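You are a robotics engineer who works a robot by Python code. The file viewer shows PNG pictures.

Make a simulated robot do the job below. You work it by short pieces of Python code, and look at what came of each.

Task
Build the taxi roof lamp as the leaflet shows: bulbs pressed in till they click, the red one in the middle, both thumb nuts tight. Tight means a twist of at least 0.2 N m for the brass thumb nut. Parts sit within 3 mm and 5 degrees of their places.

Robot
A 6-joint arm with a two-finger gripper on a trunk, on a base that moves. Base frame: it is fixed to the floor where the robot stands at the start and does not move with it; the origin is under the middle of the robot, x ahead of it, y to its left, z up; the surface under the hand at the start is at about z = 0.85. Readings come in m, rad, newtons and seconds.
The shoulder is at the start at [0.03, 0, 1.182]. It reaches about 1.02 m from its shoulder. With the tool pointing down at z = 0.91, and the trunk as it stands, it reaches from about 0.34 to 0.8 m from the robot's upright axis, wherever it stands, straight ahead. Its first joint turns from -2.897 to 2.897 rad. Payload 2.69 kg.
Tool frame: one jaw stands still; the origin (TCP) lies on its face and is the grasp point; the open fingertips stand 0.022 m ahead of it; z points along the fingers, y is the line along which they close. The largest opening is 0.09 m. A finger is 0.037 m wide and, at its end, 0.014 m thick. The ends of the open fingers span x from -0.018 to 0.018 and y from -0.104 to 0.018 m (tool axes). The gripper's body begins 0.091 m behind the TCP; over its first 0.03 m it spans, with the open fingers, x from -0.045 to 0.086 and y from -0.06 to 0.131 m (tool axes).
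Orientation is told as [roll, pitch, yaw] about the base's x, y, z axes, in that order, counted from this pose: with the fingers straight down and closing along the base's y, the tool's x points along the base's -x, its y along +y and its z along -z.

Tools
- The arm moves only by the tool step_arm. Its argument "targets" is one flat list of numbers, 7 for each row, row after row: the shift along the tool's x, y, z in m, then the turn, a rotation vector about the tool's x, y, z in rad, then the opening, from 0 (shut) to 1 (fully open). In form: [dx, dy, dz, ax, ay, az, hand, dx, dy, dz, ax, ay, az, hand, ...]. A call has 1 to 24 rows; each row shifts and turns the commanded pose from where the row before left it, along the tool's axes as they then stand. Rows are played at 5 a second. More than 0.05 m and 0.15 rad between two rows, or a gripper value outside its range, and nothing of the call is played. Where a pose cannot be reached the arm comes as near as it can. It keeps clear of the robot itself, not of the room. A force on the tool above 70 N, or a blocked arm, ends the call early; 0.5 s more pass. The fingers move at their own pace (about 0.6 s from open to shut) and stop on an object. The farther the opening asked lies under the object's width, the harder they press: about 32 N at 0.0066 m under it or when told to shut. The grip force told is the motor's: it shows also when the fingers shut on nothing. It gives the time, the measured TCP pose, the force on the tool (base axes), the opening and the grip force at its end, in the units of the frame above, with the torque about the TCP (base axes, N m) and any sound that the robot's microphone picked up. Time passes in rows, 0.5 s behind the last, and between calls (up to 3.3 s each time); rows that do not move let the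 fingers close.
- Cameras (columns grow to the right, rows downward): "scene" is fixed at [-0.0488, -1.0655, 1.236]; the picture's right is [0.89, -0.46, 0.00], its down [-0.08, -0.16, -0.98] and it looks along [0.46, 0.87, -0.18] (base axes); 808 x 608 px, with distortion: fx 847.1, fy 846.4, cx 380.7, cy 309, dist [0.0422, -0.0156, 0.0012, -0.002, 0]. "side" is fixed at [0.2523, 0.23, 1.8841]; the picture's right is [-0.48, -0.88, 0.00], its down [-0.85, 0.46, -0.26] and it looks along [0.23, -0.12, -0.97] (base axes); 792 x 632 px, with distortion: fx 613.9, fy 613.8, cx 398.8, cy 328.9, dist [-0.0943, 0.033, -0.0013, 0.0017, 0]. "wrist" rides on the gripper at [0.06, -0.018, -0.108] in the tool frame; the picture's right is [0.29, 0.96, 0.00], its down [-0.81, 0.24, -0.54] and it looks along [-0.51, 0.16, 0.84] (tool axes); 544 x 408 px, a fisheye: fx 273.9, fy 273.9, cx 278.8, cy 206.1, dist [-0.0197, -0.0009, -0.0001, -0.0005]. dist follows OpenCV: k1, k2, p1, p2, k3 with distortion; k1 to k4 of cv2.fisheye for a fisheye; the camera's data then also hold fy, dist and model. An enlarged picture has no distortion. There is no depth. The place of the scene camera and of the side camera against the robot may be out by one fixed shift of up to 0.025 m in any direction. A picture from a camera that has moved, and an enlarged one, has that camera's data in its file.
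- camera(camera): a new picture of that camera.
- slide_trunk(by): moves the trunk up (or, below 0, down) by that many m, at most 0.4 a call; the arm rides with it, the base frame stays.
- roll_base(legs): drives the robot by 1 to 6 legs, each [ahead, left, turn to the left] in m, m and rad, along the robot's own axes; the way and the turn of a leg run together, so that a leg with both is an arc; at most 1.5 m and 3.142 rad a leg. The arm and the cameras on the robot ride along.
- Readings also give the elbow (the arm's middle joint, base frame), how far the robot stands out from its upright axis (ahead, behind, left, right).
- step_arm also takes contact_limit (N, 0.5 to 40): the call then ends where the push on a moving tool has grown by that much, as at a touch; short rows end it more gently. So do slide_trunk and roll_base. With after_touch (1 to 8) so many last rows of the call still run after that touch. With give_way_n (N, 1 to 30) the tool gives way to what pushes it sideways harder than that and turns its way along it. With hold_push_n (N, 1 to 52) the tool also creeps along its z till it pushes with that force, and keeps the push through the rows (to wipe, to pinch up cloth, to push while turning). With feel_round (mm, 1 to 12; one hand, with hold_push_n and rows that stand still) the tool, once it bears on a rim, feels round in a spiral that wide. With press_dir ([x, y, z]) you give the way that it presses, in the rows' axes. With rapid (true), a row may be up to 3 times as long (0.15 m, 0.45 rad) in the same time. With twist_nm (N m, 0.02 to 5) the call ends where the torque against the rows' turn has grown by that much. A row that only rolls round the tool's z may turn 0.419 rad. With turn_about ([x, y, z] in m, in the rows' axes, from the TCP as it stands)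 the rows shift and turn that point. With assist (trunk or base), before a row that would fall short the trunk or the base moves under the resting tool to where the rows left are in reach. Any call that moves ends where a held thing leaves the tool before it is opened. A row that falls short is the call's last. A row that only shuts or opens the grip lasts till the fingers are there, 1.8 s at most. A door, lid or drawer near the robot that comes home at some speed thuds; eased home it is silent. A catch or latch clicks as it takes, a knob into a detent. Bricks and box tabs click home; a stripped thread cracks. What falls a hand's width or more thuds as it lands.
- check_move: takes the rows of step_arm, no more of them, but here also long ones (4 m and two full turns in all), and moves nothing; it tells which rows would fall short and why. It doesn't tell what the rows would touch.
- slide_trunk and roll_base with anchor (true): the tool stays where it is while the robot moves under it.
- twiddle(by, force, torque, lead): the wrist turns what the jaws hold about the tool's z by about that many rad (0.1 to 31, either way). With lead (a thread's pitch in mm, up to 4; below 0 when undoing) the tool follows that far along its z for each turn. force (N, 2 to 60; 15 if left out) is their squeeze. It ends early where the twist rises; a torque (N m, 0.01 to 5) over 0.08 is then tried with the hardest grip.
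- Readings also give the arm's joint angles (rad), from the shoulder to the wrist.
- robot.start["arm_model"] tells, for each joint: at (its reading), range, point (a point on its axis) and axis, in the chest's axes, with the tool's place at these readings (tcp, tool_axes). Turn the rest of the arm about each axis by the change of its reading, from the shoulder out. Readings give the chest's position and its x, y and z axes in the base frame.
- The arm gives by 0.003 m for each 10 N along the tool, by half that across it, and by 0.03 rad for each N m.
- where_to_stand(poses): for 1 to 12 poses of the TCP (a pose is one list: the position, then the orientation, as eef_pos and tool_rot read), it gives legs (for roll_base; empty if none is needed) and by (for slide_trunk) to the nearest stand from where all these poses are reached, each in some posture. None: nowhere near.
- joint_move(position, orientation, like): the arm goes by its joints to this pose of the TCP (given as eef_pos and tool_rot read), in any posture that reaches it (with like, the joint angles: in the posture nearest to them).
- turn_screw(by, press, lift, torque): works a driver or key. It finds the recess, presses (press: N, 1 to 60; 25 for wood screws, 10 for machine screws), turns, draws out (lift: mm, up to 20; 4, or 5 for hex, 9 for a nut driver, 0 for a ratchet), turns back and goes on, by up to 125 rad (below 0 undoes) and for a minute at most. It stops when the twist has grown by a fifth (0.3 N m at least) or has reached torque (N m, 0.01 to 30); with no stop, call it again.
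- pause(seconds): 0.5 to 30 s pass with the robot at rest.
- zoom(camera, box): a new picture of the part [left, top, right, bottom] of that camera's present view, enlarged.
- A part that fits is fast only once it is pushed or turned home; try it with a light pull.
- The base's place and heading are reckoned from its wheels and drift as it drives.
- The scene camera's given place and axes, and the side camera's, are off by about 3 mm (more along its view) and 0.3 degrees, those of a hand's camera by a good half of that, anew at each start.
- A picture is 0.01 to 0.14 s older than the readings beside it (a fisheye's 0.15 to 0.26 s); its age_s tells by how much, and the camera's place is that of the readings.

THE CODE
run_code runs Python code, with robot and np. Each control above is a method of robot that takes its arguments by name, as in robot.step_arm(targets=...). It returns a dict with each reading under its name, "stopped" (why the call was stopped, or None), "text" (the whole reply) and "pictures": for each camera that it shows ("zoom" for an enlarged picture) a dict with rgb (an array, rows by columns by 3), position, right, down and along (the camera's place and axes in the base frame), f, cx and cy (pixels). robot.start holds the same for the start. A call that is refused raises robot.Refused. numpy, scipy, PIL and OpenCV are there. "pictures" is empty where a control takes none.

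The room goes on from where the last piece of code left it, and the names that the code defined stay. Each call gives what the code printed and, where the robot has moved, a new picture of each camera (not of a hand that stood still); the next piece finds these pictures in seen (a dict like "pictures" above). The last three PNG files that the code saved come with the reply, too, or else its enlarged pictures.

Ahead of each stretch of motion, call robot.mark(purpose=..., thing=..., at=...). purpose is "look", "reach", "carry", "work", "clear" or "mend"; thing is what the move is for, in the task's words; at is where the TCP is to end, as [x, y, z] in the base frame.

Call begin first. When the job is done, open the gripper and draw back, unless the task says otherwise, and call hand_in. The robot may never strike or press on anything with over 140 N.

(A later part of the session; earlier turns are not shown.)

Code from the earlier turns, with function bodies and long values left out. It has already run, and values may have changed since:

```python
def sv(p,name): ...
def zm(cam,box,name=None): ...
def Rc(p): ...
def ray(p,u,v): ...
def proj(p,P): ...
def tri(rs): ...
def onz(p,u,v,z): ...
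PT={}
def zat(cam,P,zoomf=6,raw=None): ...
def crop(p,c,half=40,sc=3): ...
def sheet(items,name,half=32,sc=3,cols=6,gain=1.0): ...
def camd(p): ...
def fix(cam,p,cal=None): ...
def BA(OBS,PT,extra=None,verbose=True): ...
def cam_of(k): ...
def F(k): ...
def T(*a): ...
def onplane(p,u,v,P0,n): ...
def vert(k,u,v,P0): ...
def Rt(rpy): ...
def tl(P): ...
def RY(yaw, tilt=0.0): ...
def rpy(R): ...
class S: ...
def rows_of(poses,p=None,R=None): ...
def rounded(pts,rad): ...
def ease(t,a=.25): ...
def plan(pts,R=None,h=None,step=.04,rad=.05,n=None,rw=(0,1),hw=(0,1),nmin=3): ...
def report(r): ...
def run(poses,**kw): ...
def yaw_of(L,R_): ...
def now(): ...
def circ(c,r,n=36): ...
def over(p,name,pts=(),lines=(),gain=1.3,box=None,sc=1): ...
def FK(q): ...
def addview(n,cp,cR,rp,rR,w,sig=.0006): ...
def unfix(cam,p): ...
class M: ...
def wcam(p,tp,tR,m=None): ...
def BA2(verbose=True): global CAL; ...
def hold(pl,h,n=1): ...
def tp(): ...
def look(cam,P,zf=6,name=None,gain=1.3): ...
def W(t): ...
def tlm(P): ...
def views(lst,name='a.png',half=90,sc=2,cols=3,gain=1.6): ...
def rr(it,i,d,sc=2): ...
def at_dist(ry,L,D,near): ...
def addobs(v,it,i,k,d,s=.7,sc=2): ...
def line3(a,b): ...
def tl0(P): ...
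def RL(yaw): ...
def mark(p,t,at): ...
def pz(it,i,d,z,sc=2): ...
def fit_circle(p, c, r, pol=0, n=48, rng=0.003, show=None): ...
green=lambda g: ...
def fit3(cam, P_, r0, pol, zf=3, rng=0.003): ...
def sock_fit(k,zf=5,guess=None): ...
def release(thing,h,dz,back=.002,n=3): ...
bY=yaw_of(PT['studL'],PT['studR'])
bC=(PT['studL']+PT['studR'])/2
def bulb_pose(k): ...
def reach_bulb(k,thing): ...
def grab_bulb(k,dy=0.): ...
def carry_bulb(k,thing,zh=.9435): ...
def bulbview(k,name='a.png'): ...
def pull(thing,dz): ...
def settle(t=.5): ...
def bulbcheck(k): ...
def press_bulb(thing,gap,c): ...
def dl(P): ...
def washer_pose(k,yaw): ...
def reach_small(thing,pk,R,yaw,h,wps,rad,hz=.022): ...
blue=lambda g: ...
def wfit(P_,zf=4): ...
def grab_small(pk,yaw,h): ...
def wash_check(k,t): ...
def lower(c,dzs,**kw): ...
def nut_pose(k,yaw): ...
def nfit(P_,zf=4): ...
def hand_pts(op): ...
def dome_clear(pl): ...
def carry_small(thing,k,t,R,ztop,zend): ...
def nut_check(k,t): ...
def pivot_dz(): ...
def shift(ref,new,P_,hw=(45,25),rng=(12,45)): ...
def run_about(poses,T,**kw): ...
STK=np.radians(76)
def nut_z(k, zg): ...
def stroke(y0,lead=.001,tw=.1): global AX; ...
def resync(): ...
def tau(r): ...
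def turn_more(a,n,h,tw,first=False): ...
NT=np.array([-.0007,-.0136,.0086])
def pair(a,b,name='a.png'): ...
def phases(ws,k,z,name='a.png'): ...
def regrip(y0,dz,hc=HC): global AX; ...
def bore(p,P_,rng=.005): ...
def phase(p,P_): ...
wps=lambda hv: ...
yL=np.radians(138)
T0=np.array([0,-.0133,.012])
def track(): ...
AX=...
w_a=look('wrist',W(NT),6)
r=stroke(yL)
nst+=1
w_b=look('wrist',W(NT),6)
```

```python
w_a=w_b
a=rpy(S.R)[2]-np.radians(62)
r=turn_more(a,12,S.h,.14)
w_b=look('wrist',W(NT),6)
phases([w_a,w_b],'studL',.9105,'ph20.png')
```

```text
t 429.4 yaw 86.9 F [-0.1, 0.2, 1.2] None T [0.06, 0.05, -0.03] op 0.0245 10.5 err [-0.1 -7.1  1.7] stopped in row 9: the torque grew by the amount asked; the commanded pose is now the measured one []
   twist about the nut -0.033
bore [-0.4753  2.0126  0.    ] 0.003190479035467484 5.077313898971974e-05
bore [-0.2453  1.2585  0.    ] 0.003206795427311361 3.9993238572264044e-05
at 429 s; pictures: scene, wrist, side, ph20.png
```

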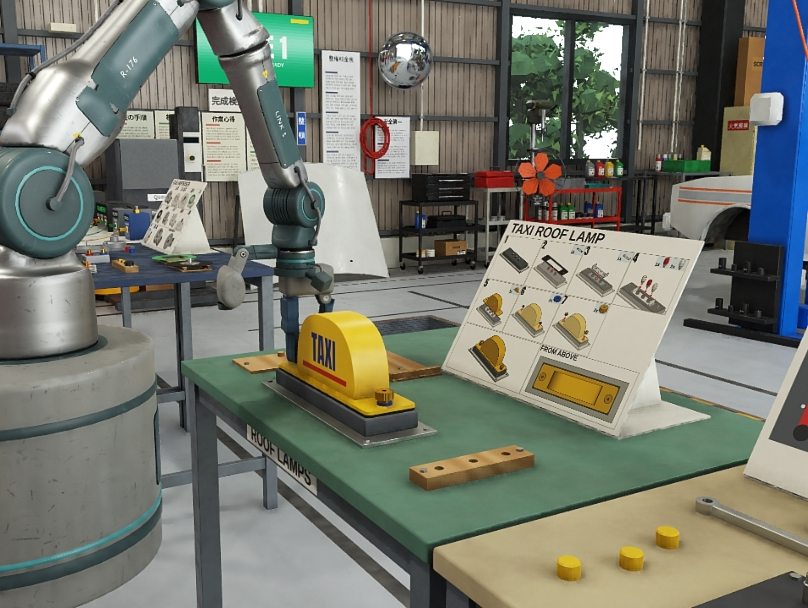

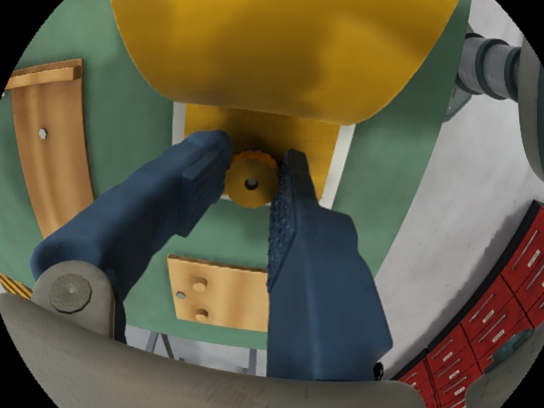

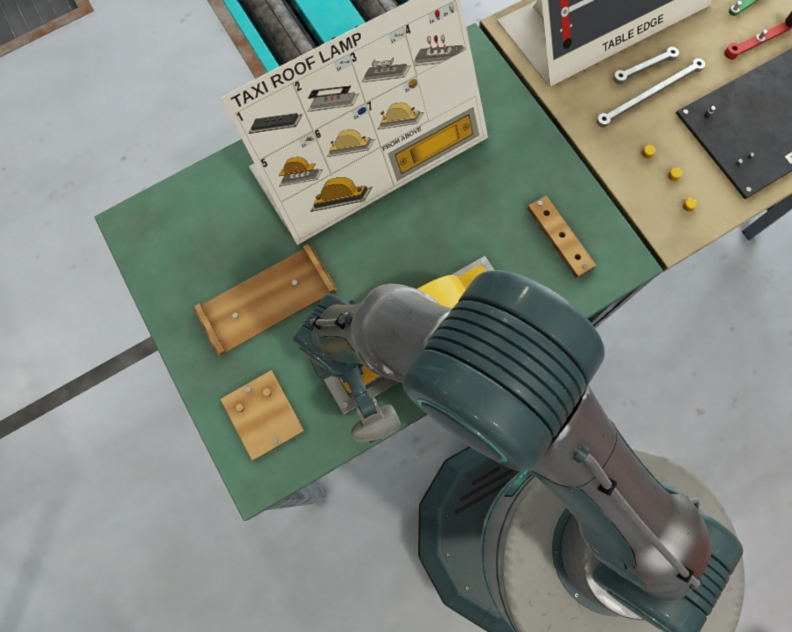

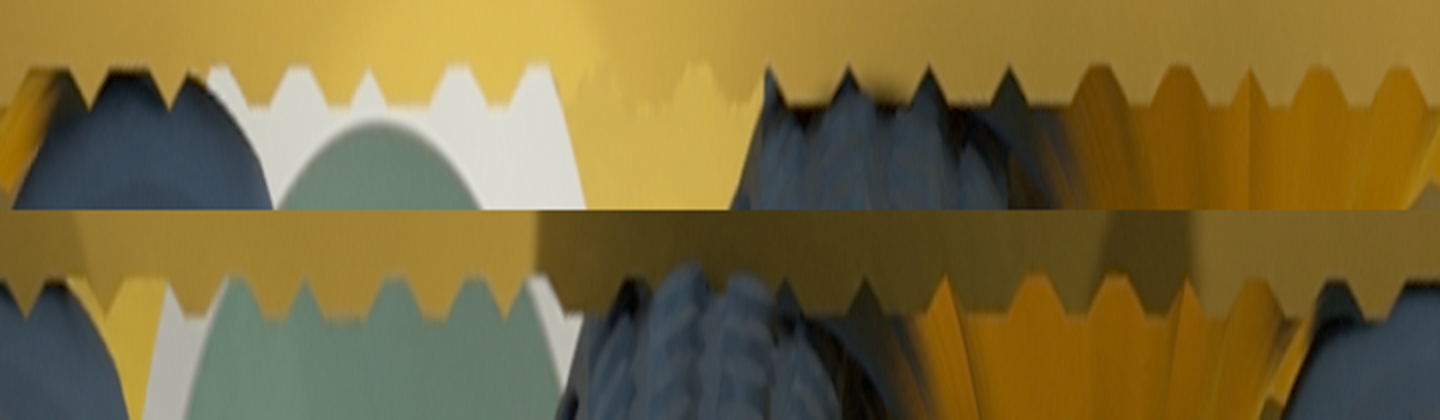

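```python
w_a=w_b
a=rpy(S.R)[2]-np.radians(60)
r=turn_more(a,16,.016/.09,.33,first=True)
w_b=look('wrist',W(NT),6)
phases([w_a,w_b],'studL',.9105,'ph21.png')
print(r['text'])
```

```text
t 432.5 yaw 77.9 F [-1.4, -0.2, 0.9] None T [0.08, -0.05, -0.17] op 0.0239 30.3 err [ 0.3 -4.6  0.6] stopped in row 8: the torque grew by the amount asked; the commanded pose is now the measured one []
   twist about the nut -0.163
bore [-0.2453  1.2585  0.    ] 0.003206795427311361 3.9993238572264044e-05
bore [-0.4527  1.5421  0.    ] 0.0032094214203518823 5.248862384211756e-05
clock: 432.5
eef_pos: [0.4536, 0.2042, 0.9163]
tool_rot: [0.005, 0.009, 1.359]
ft_force: [-1.4, -0.2, 0.9]
torque: [0.08, -0.05, -0.17]
opening: 0.0239
grip_force: 30.3
joint angles: [-0.45, 0.651, 0.0, 2.061, -0.012, 0.438, -0.897]
elbow: [0.2796, 0.1208, 1.4816]
joints allow a turn about the tool's z of: [3.84, -2.094]
trunk travel left (down, up): [-0.251, 0.289]
robot x, y, heading: [-0.0011, -0.0024, -0.005]
stands out: [0.518, 0.27, 0.279, 0.27]
chest position: [0.0021, 0.0017, 1.1806]
chest axes: [[1.0, 0.0, -0.0025], [0.0, 1.0, -0.0012], [0.0025, 0.0012, 1.0]]
stopped in row 8: the torque grew by the amount asked; the commanded pose is now the measured one
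at 433 s; pictures: scene, wrist, side, ph21.png
```

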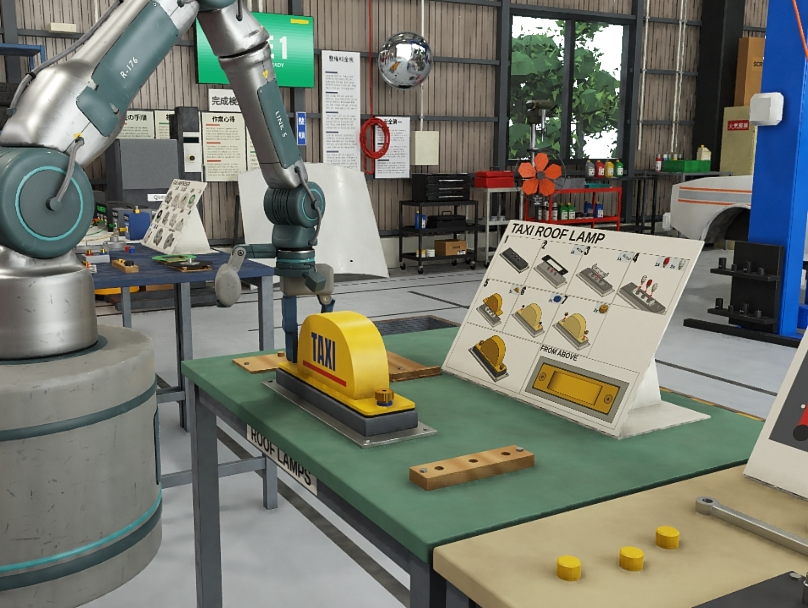

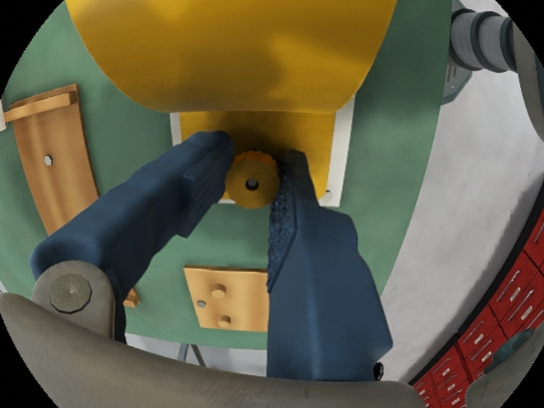

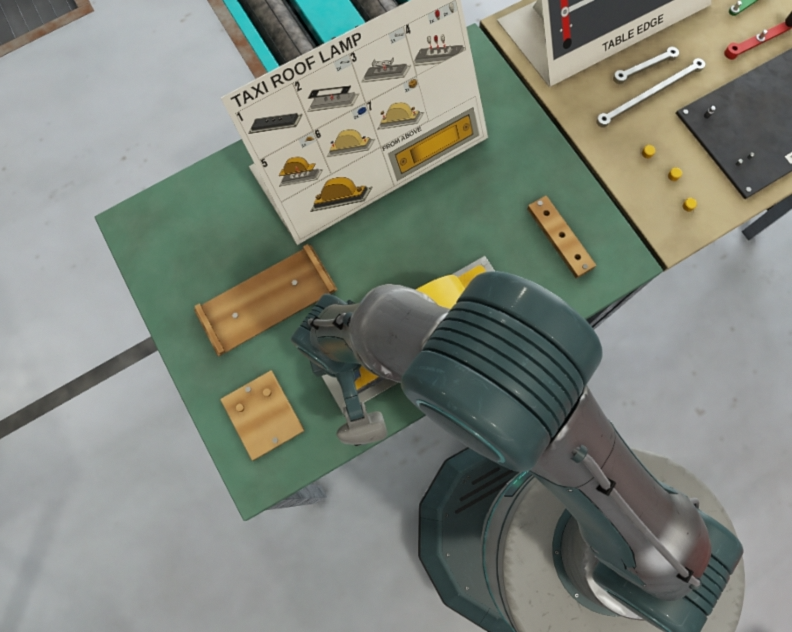

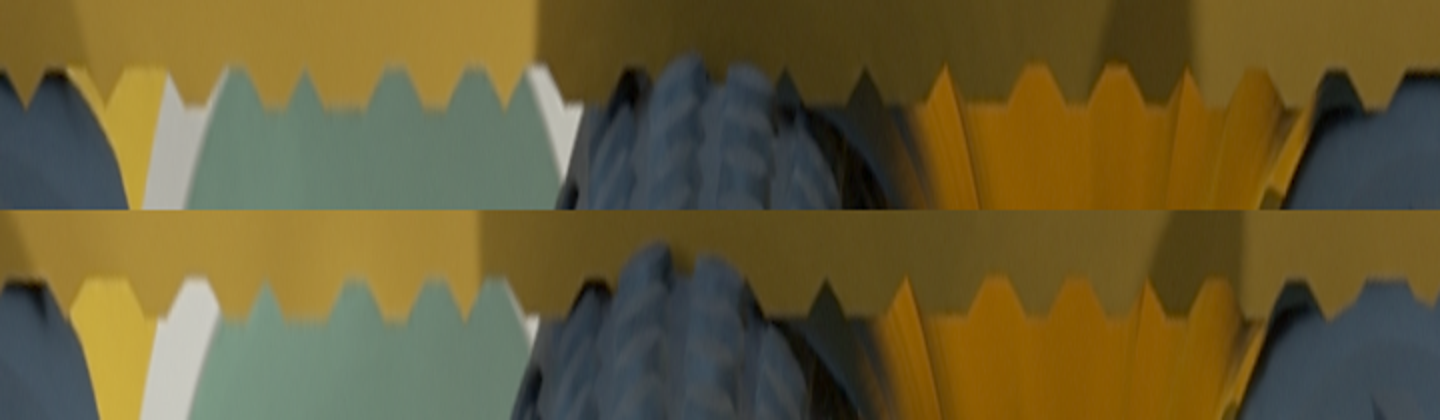

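```python
for i in range(6):
    q=robot.camera(camera='wrist')
    print({k:q[k] for k in q if k in ('clock','torque','ft_force','tool_rot','opening')})
```

```text
{}
{}
{}
{}
{}
{}
at 433 s; pictures: none, as the robot has not moved
```

```python
for i in range(3):
    q=robot.pause(seconds=.5)
    print({k:q[k] for k in q if k not in ('text','pictures','joint angles')})
```

```text
{'stopped': None, 'clock': 433.0, 'eef_pos': [0.4536, 0.2042, 0.9163], 'tool_rot': [0.005, 0.009, 1.361], 'ft_force': [-2.3, 0.4, 1.2], 'mean force': [-1.9, 0.43, 1.42], 'torque': [-0.08, 0.01, -0.03], 'opening': 0.0239, 'grip_force': 30.5, 'elbow': [0.2796, 0.1208, 1.4816], 'trunk travel left (down, up)': [-0.251, 0.289], 'robot x, y, heading': [-0.0011, -0.0024, -0.005], 'stands out': [0.517, 0.27, 0.279, 0.27], 'chest position': [0.002, 0.0016, 1.1806], 'chest axes': [[1.0, 0.0, -0.0025], [0.0, 1.0, -0.0012], [0.0025, 0.0012, 1.0]]}
{'stopped': None, 'clock': 433.5, 'eef_pos': [0.4536, 0.2041, 0.9163], 'tool_rot': [0.006, 0.01, 1.362], 'ft_force': [-2.9, 0.0, 2.4], 'mean force': [-2.56, 0.07, 1.24], 'torque': [-0.05, 0.09, -0.03], 'opening': 0.0239, 'grip_force': 30.8, 'elbow': [0.2796, 0.1208, 1.4816], 'trunk travel left (down, up)': [-0.251, 0.289], 'robot x, y, heading': [-0.0011, -0.0024, -0.005], 'stands out': [0.517, 0.27, 0.279, 0.27], 'chest position': [0.002, 0.0016, 1.1806], 'chest axes': [[1.0, 0.0, -0.0024], [0.0, 1.0, -0.0012], [0.0024, 0.0012, 1.0]]}
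{'stopped': None, 'clock': 434.0, 'eef_pos': [0.4536, 0.2041, 0.9163], 'tool_rot': [0.006, 0.01, 1.362], 'ft_force': [-2.3, 0.4, 1.3], 'mean force': [-2.48, -0.29, 1.26], 'torque': [0.09, -0.06, -0.11], 'opening': 0.0239, 'grip_force': 30.4, 'elbow': [0.2796, 0.1208, 1.4816], 'trunk travel left (down, up)': [-0.251, 0.289], 'robot x, y, heading': [-0.0011, -0.0024, -0.005], 'stands out': [0.517, 0.27, 0.279, 0.27], 'chest position': [0.002, 0.0016, 1.1805], 'chest axes': [[1.0, 0.0, -0.0024], [0.0, 1.0, -0.0012], [0.0024, 0.0012, 1.0]]}
at 434 s; pictures: scene, wrist, side
```

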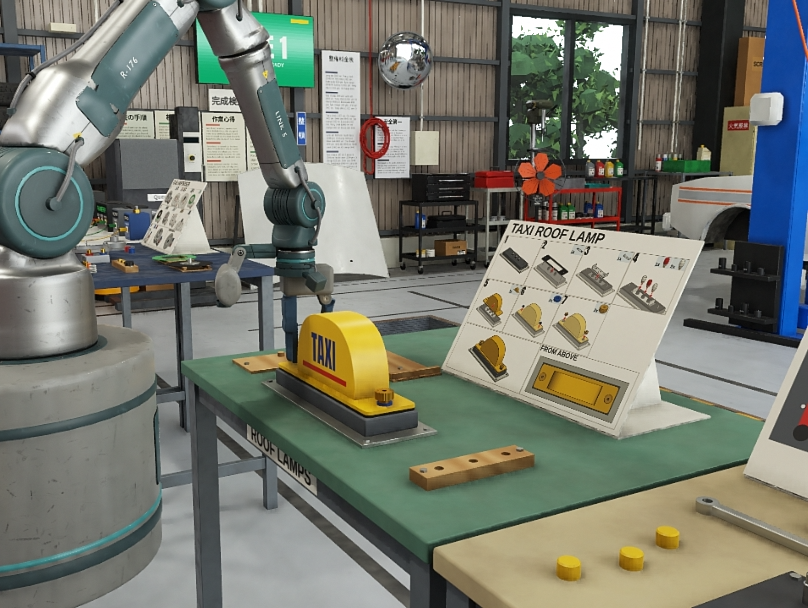

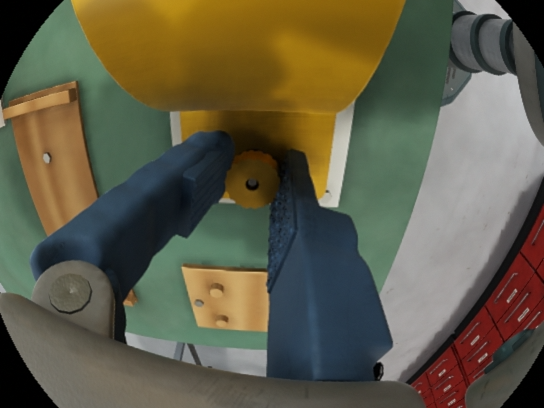

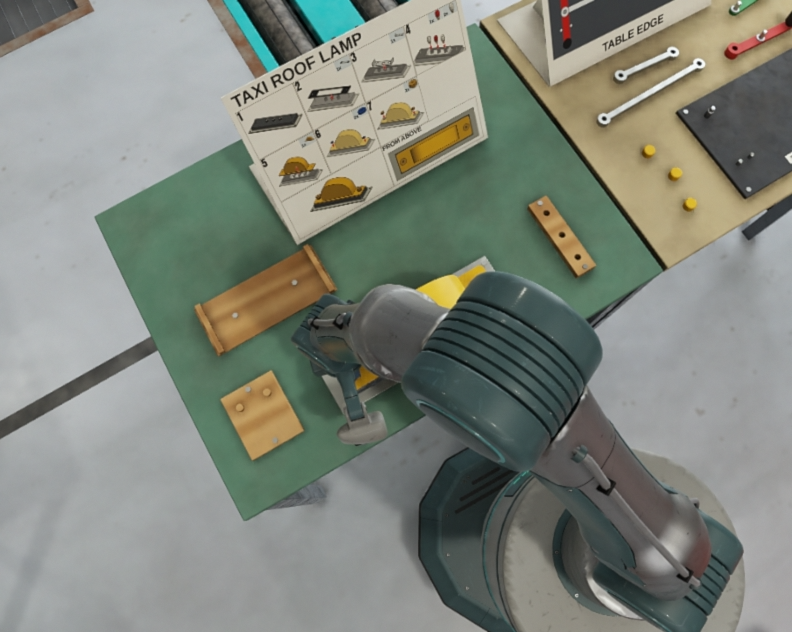

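```python
w_a=look('wrist',W(NT),6)
r=turn_more(.15,10,S.h,.40)
w_b=look('wrist',W(NT),6)
phases([w_a,w_b],'studL',.9105,'ph22.png')
print(r['text'])
```

```text
t 437.7 yaw 71.1 F [-3.5, 0.7, 1.6] None T [0.04, 0.0, 0.06] op 0.0239 30.5 err [-0.  -2.   1.3] stopped in row 10: the torque grew by the amount asked; the commanded pose is now the measured one []
   twist about the nut 0.067
bore [-0.5072  1.4584  0.    ] 0.00320860631531441 5.18406423023188e-05
bore [-0.3165  1.6493  0.    ] 0.0032096573786345992 5.279562820408967e-05
clock: 437.7
eef_pos: [0.4524, 0.2049, 0.9171]
tool_rot: [0.005, 0.013, 1.241]
ft_force: [-3.5, 0.7, 1.6]
torque: [0.04, 0.0, 0.06]
opening: 0.0239
grip_force: 30.5
joint angles: [-0.452, 0.653, 0.0, 2.058, -0.009, 0.44, -0.78]
elbow: [0.2805, 0.1192, 1.4805]
joints allow a turn about the tool's z of: [3.665, -2.094]
trunk travel left (down, up): [-0.251, 0.289]
robot x, y, heading: [-0.0011, -0.0024, -0.005]
stands out: [0.519, 0.27, 0.294, 0.27]
chest position: [0.002, 0.0015, 1.1806]
chest axes: [[1.0, 0.0, -0.0024], [0.0, 1.0, -0.0011], [0.0024, 0.0011, 1.0]]
stopped in row 10: the torque grew by the amount asked; the commanded pose is now the measured one
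at 438 s; pictures: scene, wrist, side, ph22.png
```

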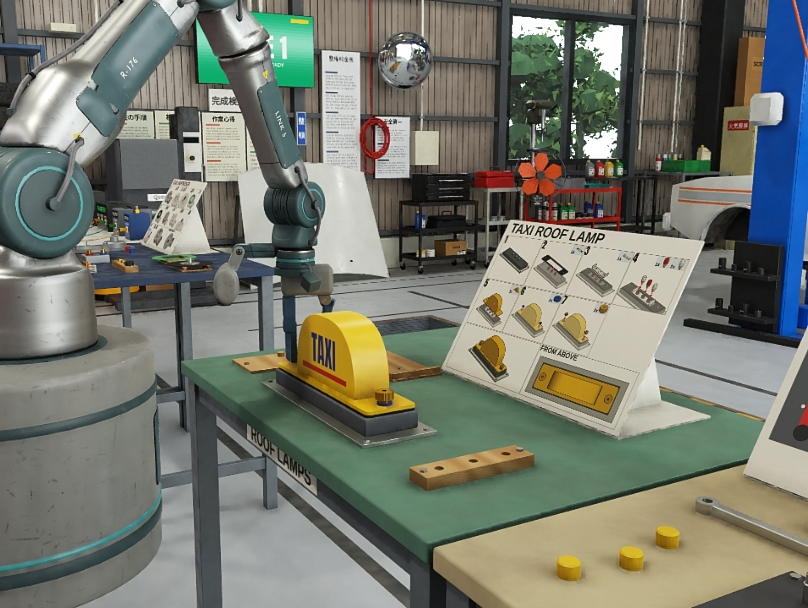

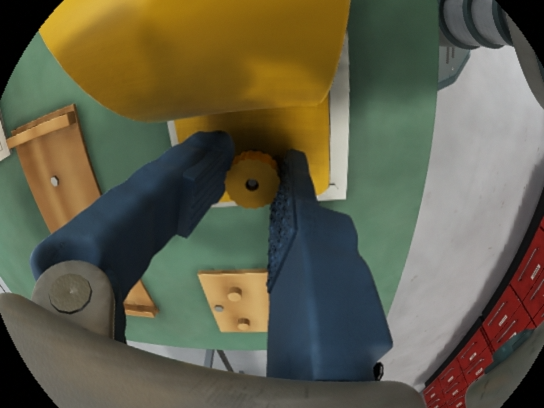

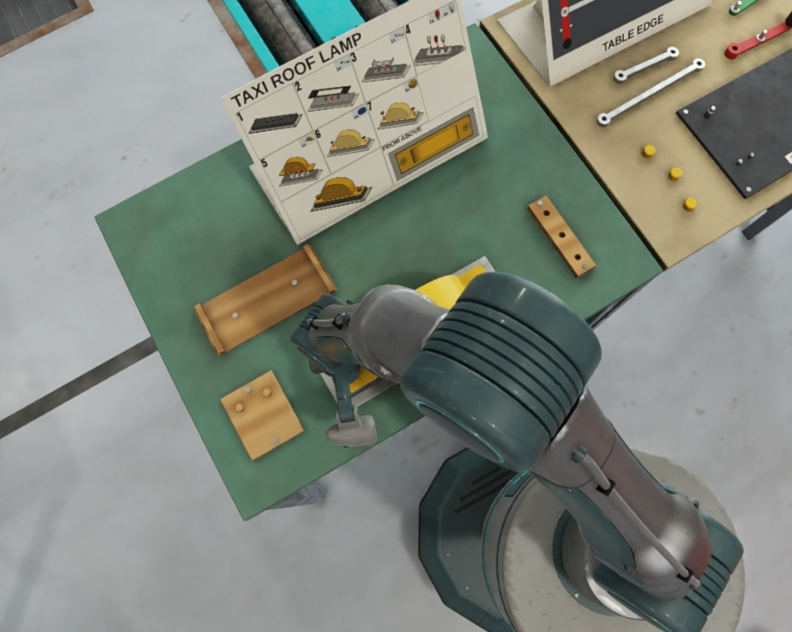

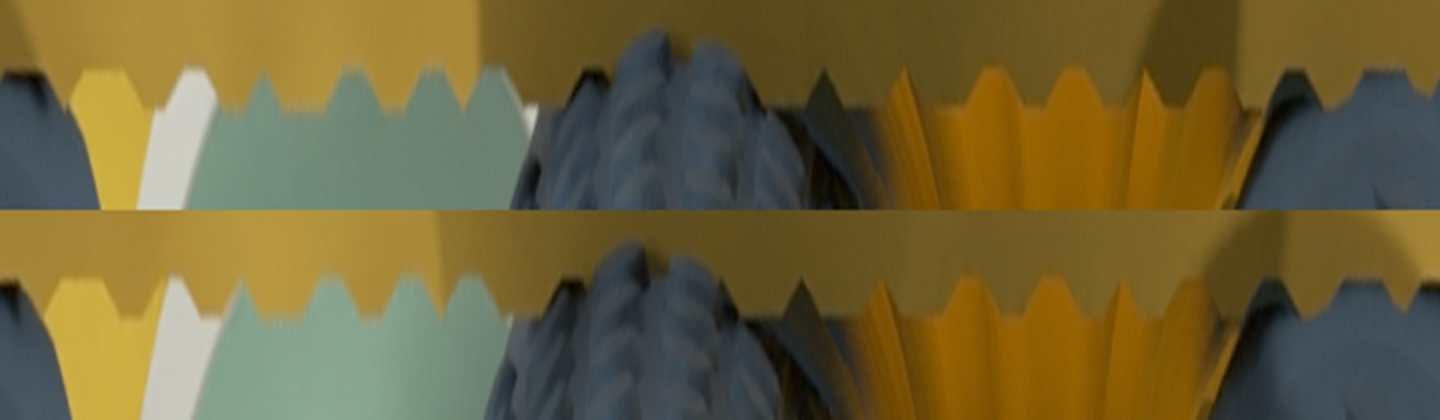

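```python
h=.036/.09
p0=S.p.copy(); h0=S.h
q1=S.p+S.R[:,1]*.002+[0,0,.001]
pl=[(S.p,S.R,h),(q1,S.R,h)]
print(bC,bY,PT['studL'],PT.get('studR'))
out=np.r_[(PT['studL']-PT['studR'])[:2],0]; out/=np.linalg.norm(out)
end=q1+out*.05+[-.03,0,.17]
S.p=q1; S.h=h
pl+=plan([q1+[0,0,.05]+out*.004,end],rad=.03,n=9)
S.p=p0; S.h=h0
print(dome_clear(pl)); print([p.round(4) for p,_,_ in pl])
print(robot.check_move(targets=rows_of(pl))['text'])
```

```text
[0.4707 0.0671 0.9074] 1.6045868970877777 [0.4662 0.2021 0.9074] [ 0.4753 -0.0678  0.9074]
0.007188699157029426
[array([0.4523, 0.2065, 0.9158]), array([0.4504, 0.2071, 0.9168]), array([0.4504, 0.2076, 0.9228]), array([0.4503, 0.2091, 0.9406]), array([0.4484, 0.2133, 0.9668]), array([0.4436, 0.2209, 0.9921]), array([0.4372, 0.2302, 1.0166]), array([0.4308, 0.2396, 1.041 ]), array([0.4244, 0.2488, 1.0651]), array([0.4202, 0.255 , 1.0814]), array([0.4187, 0.2571, 1.0868])]
every row is in reach
at 438 s; pictures: scene, wrist, side
```

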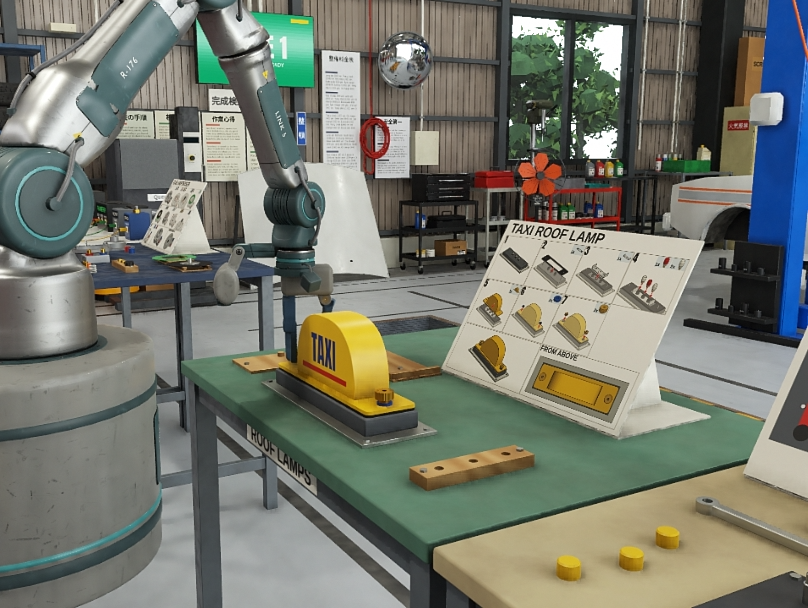

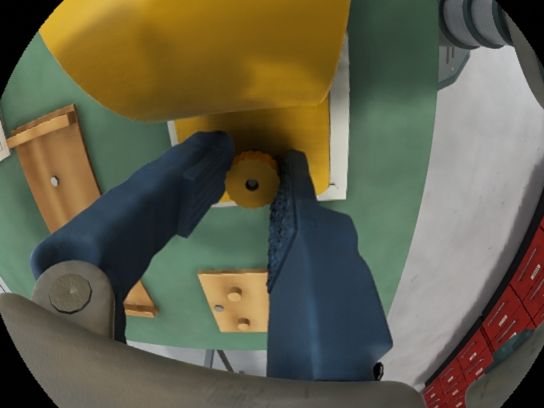

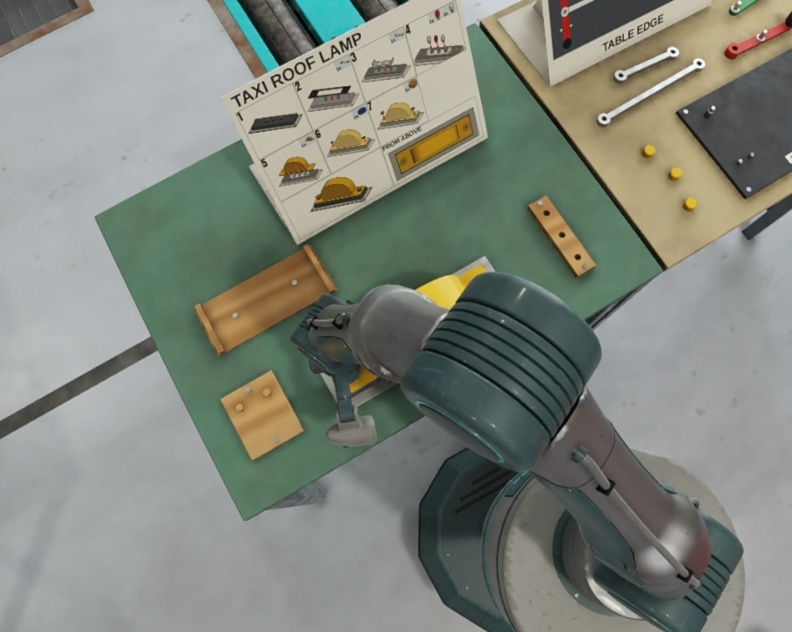

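```python
hs=[h]*6+[.55,.7,.85,1,1]
pl2=[(p,R,hh) for (p,R,_),hh in zip(pl,hs)]
mark('clear','brass thumb nut',pl2[-1][0])
r=run(pl2)
now()
look('scene',np.array([.4707,.0671,.92]),3.5,'fin_scene.png')
look('wrist',np.array([.4707,.14,.92]),2,'fin_wrist.png')
look('wrist',np.r_[PT['studL'][:2],.9],6,'fin_nut.png');
```

```text
clock: 440.6
eef_pos: [0.4185, 0.2547, 1.0874]
tool_rot: [0.008, 0.01, 1.241]
ft_force: [-0.5, -0.1, -0.2]
torque: [-0.03, -0.01, 0.01]
opening: 0.0897
grip_force: 0.0
joint angles: [-0.581, 0.319, 0.0, 2.005, -0.002, 0.826, -0.658]
elbow: [0.1671, 0.0913, 1.5561]
joints allow a turn about the tool's z of: [3.665, -2.269]
trunk travel left (down, up): [-0.251, 0.289]
robot x, y, heading: [-0.0011, -0.0024, -0.005]
stands out: [0.525, 0.27, 0.345, 0.27]
chest position: [0.0031, 0.0019, 1.182]
chest axes: [[1.0, 0.0, -0.0022], [0.0, 1.0, -0.0012], [0.0022, 0.0012, 1.0]]
  meas-cmd mm [-0.236  -2.4205  0.612 ] rot mrad [ 3.8098  1.8666 -0.0345]
at 441 s; pictures: scene, wrist, side, fin_scene.png, fin_wrist.png, fin_nut.png
```

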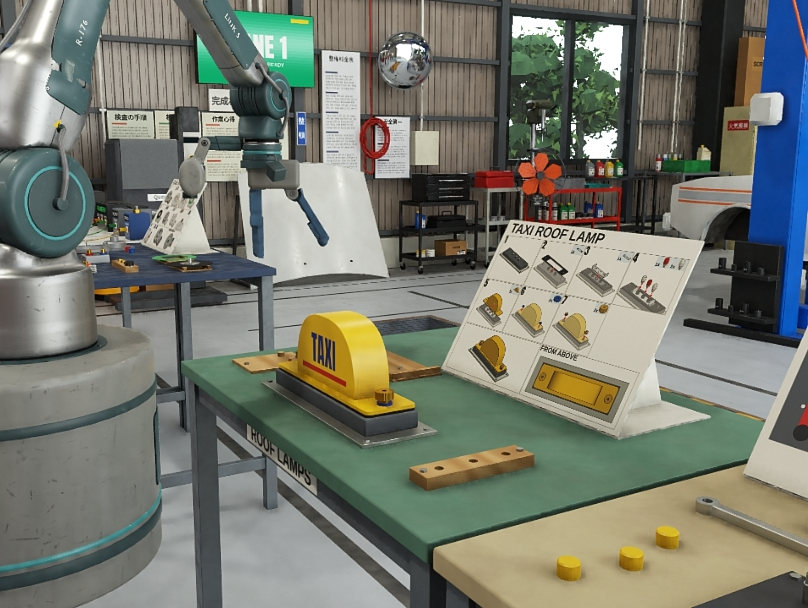

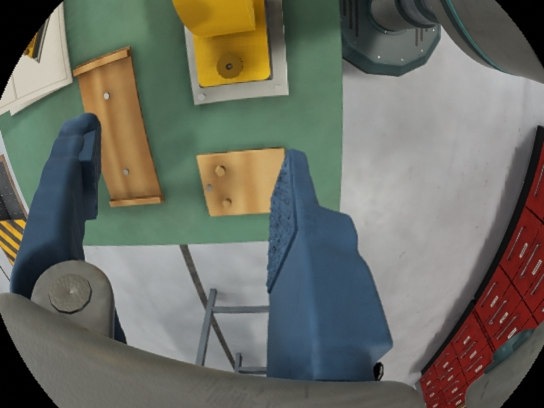

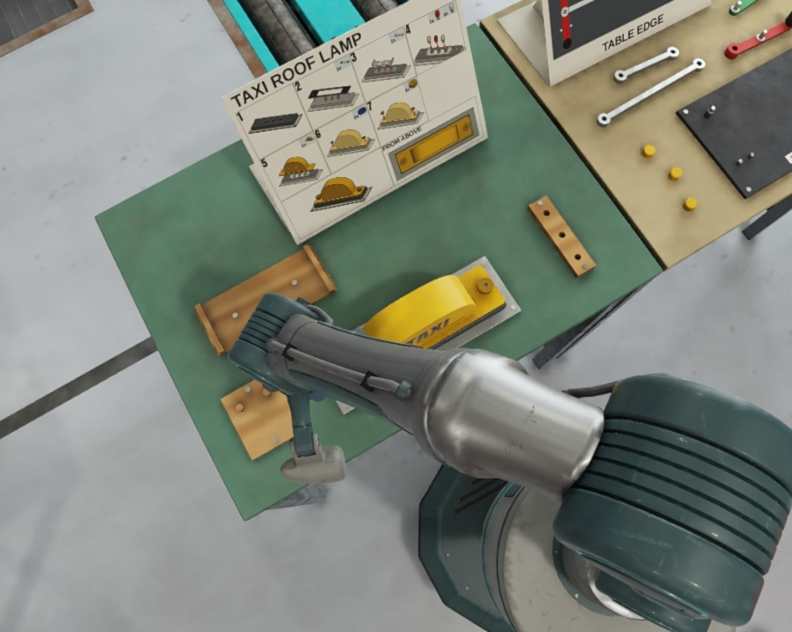

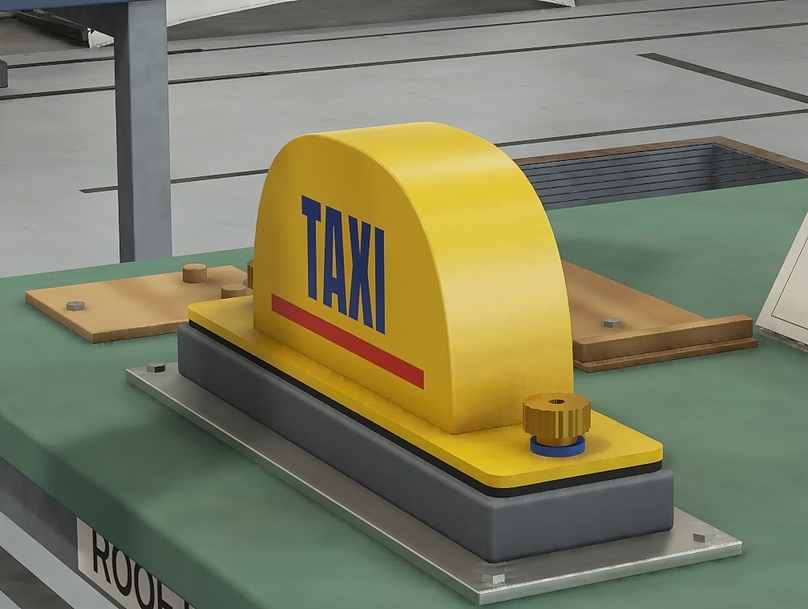

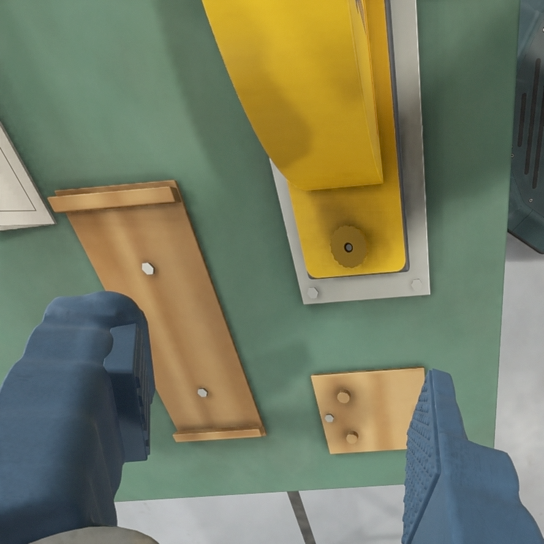

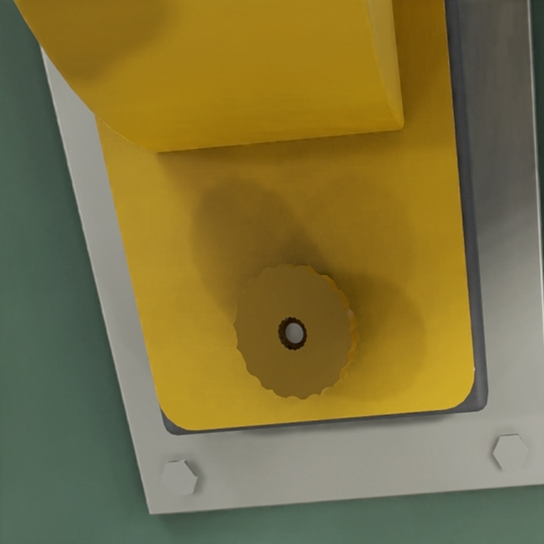

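```python
robot.zoom(camera='scene',box=[435,210,715,440]);
robot.zoom(camera='side',box=[215,0,505,240]);
robot.zoom(camera='scene',box=[255,330,375,420]);
```

```text
at 441 s; pictures: 846_zoom.png, 847_zoom.png, 848_zoom.png
```

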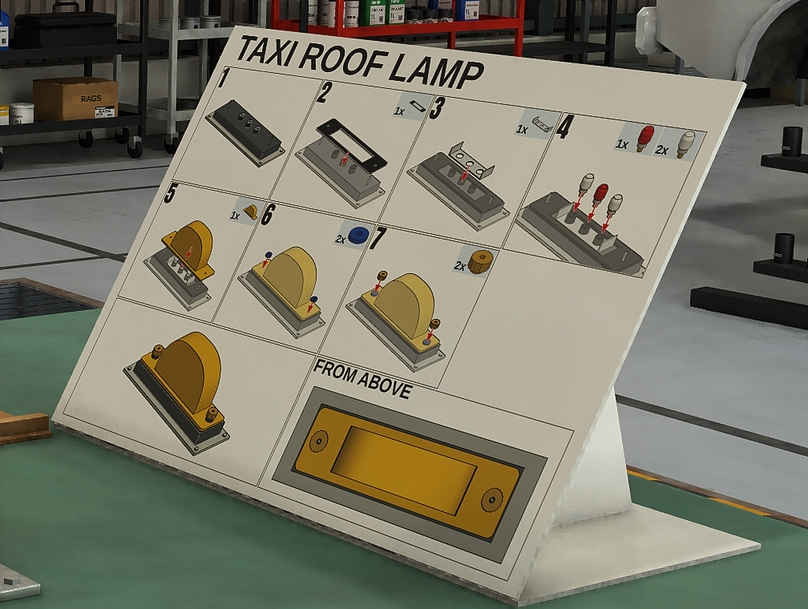

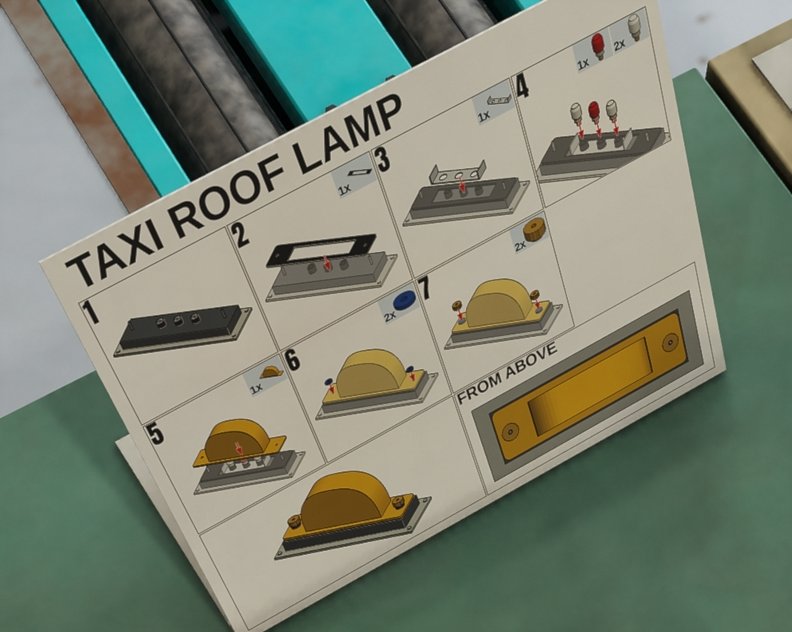

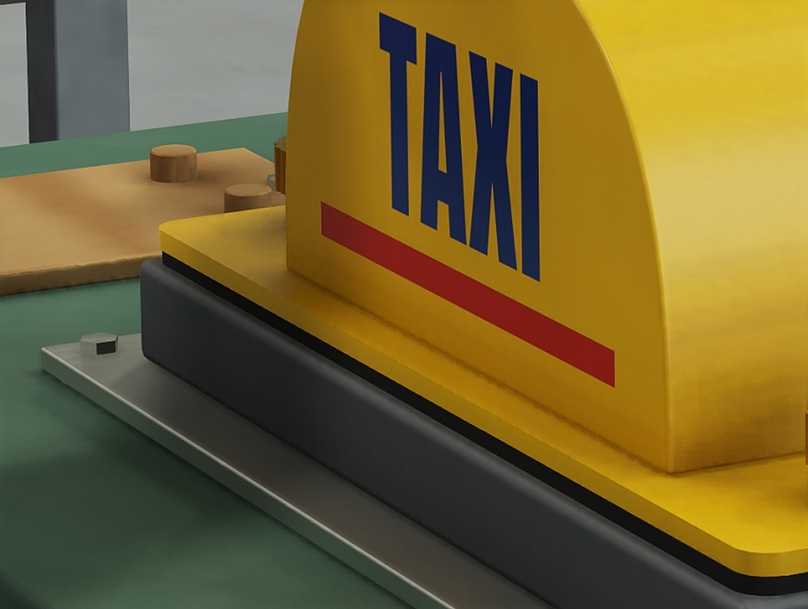

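Request:
hand_in()

```text
Handed in.
```

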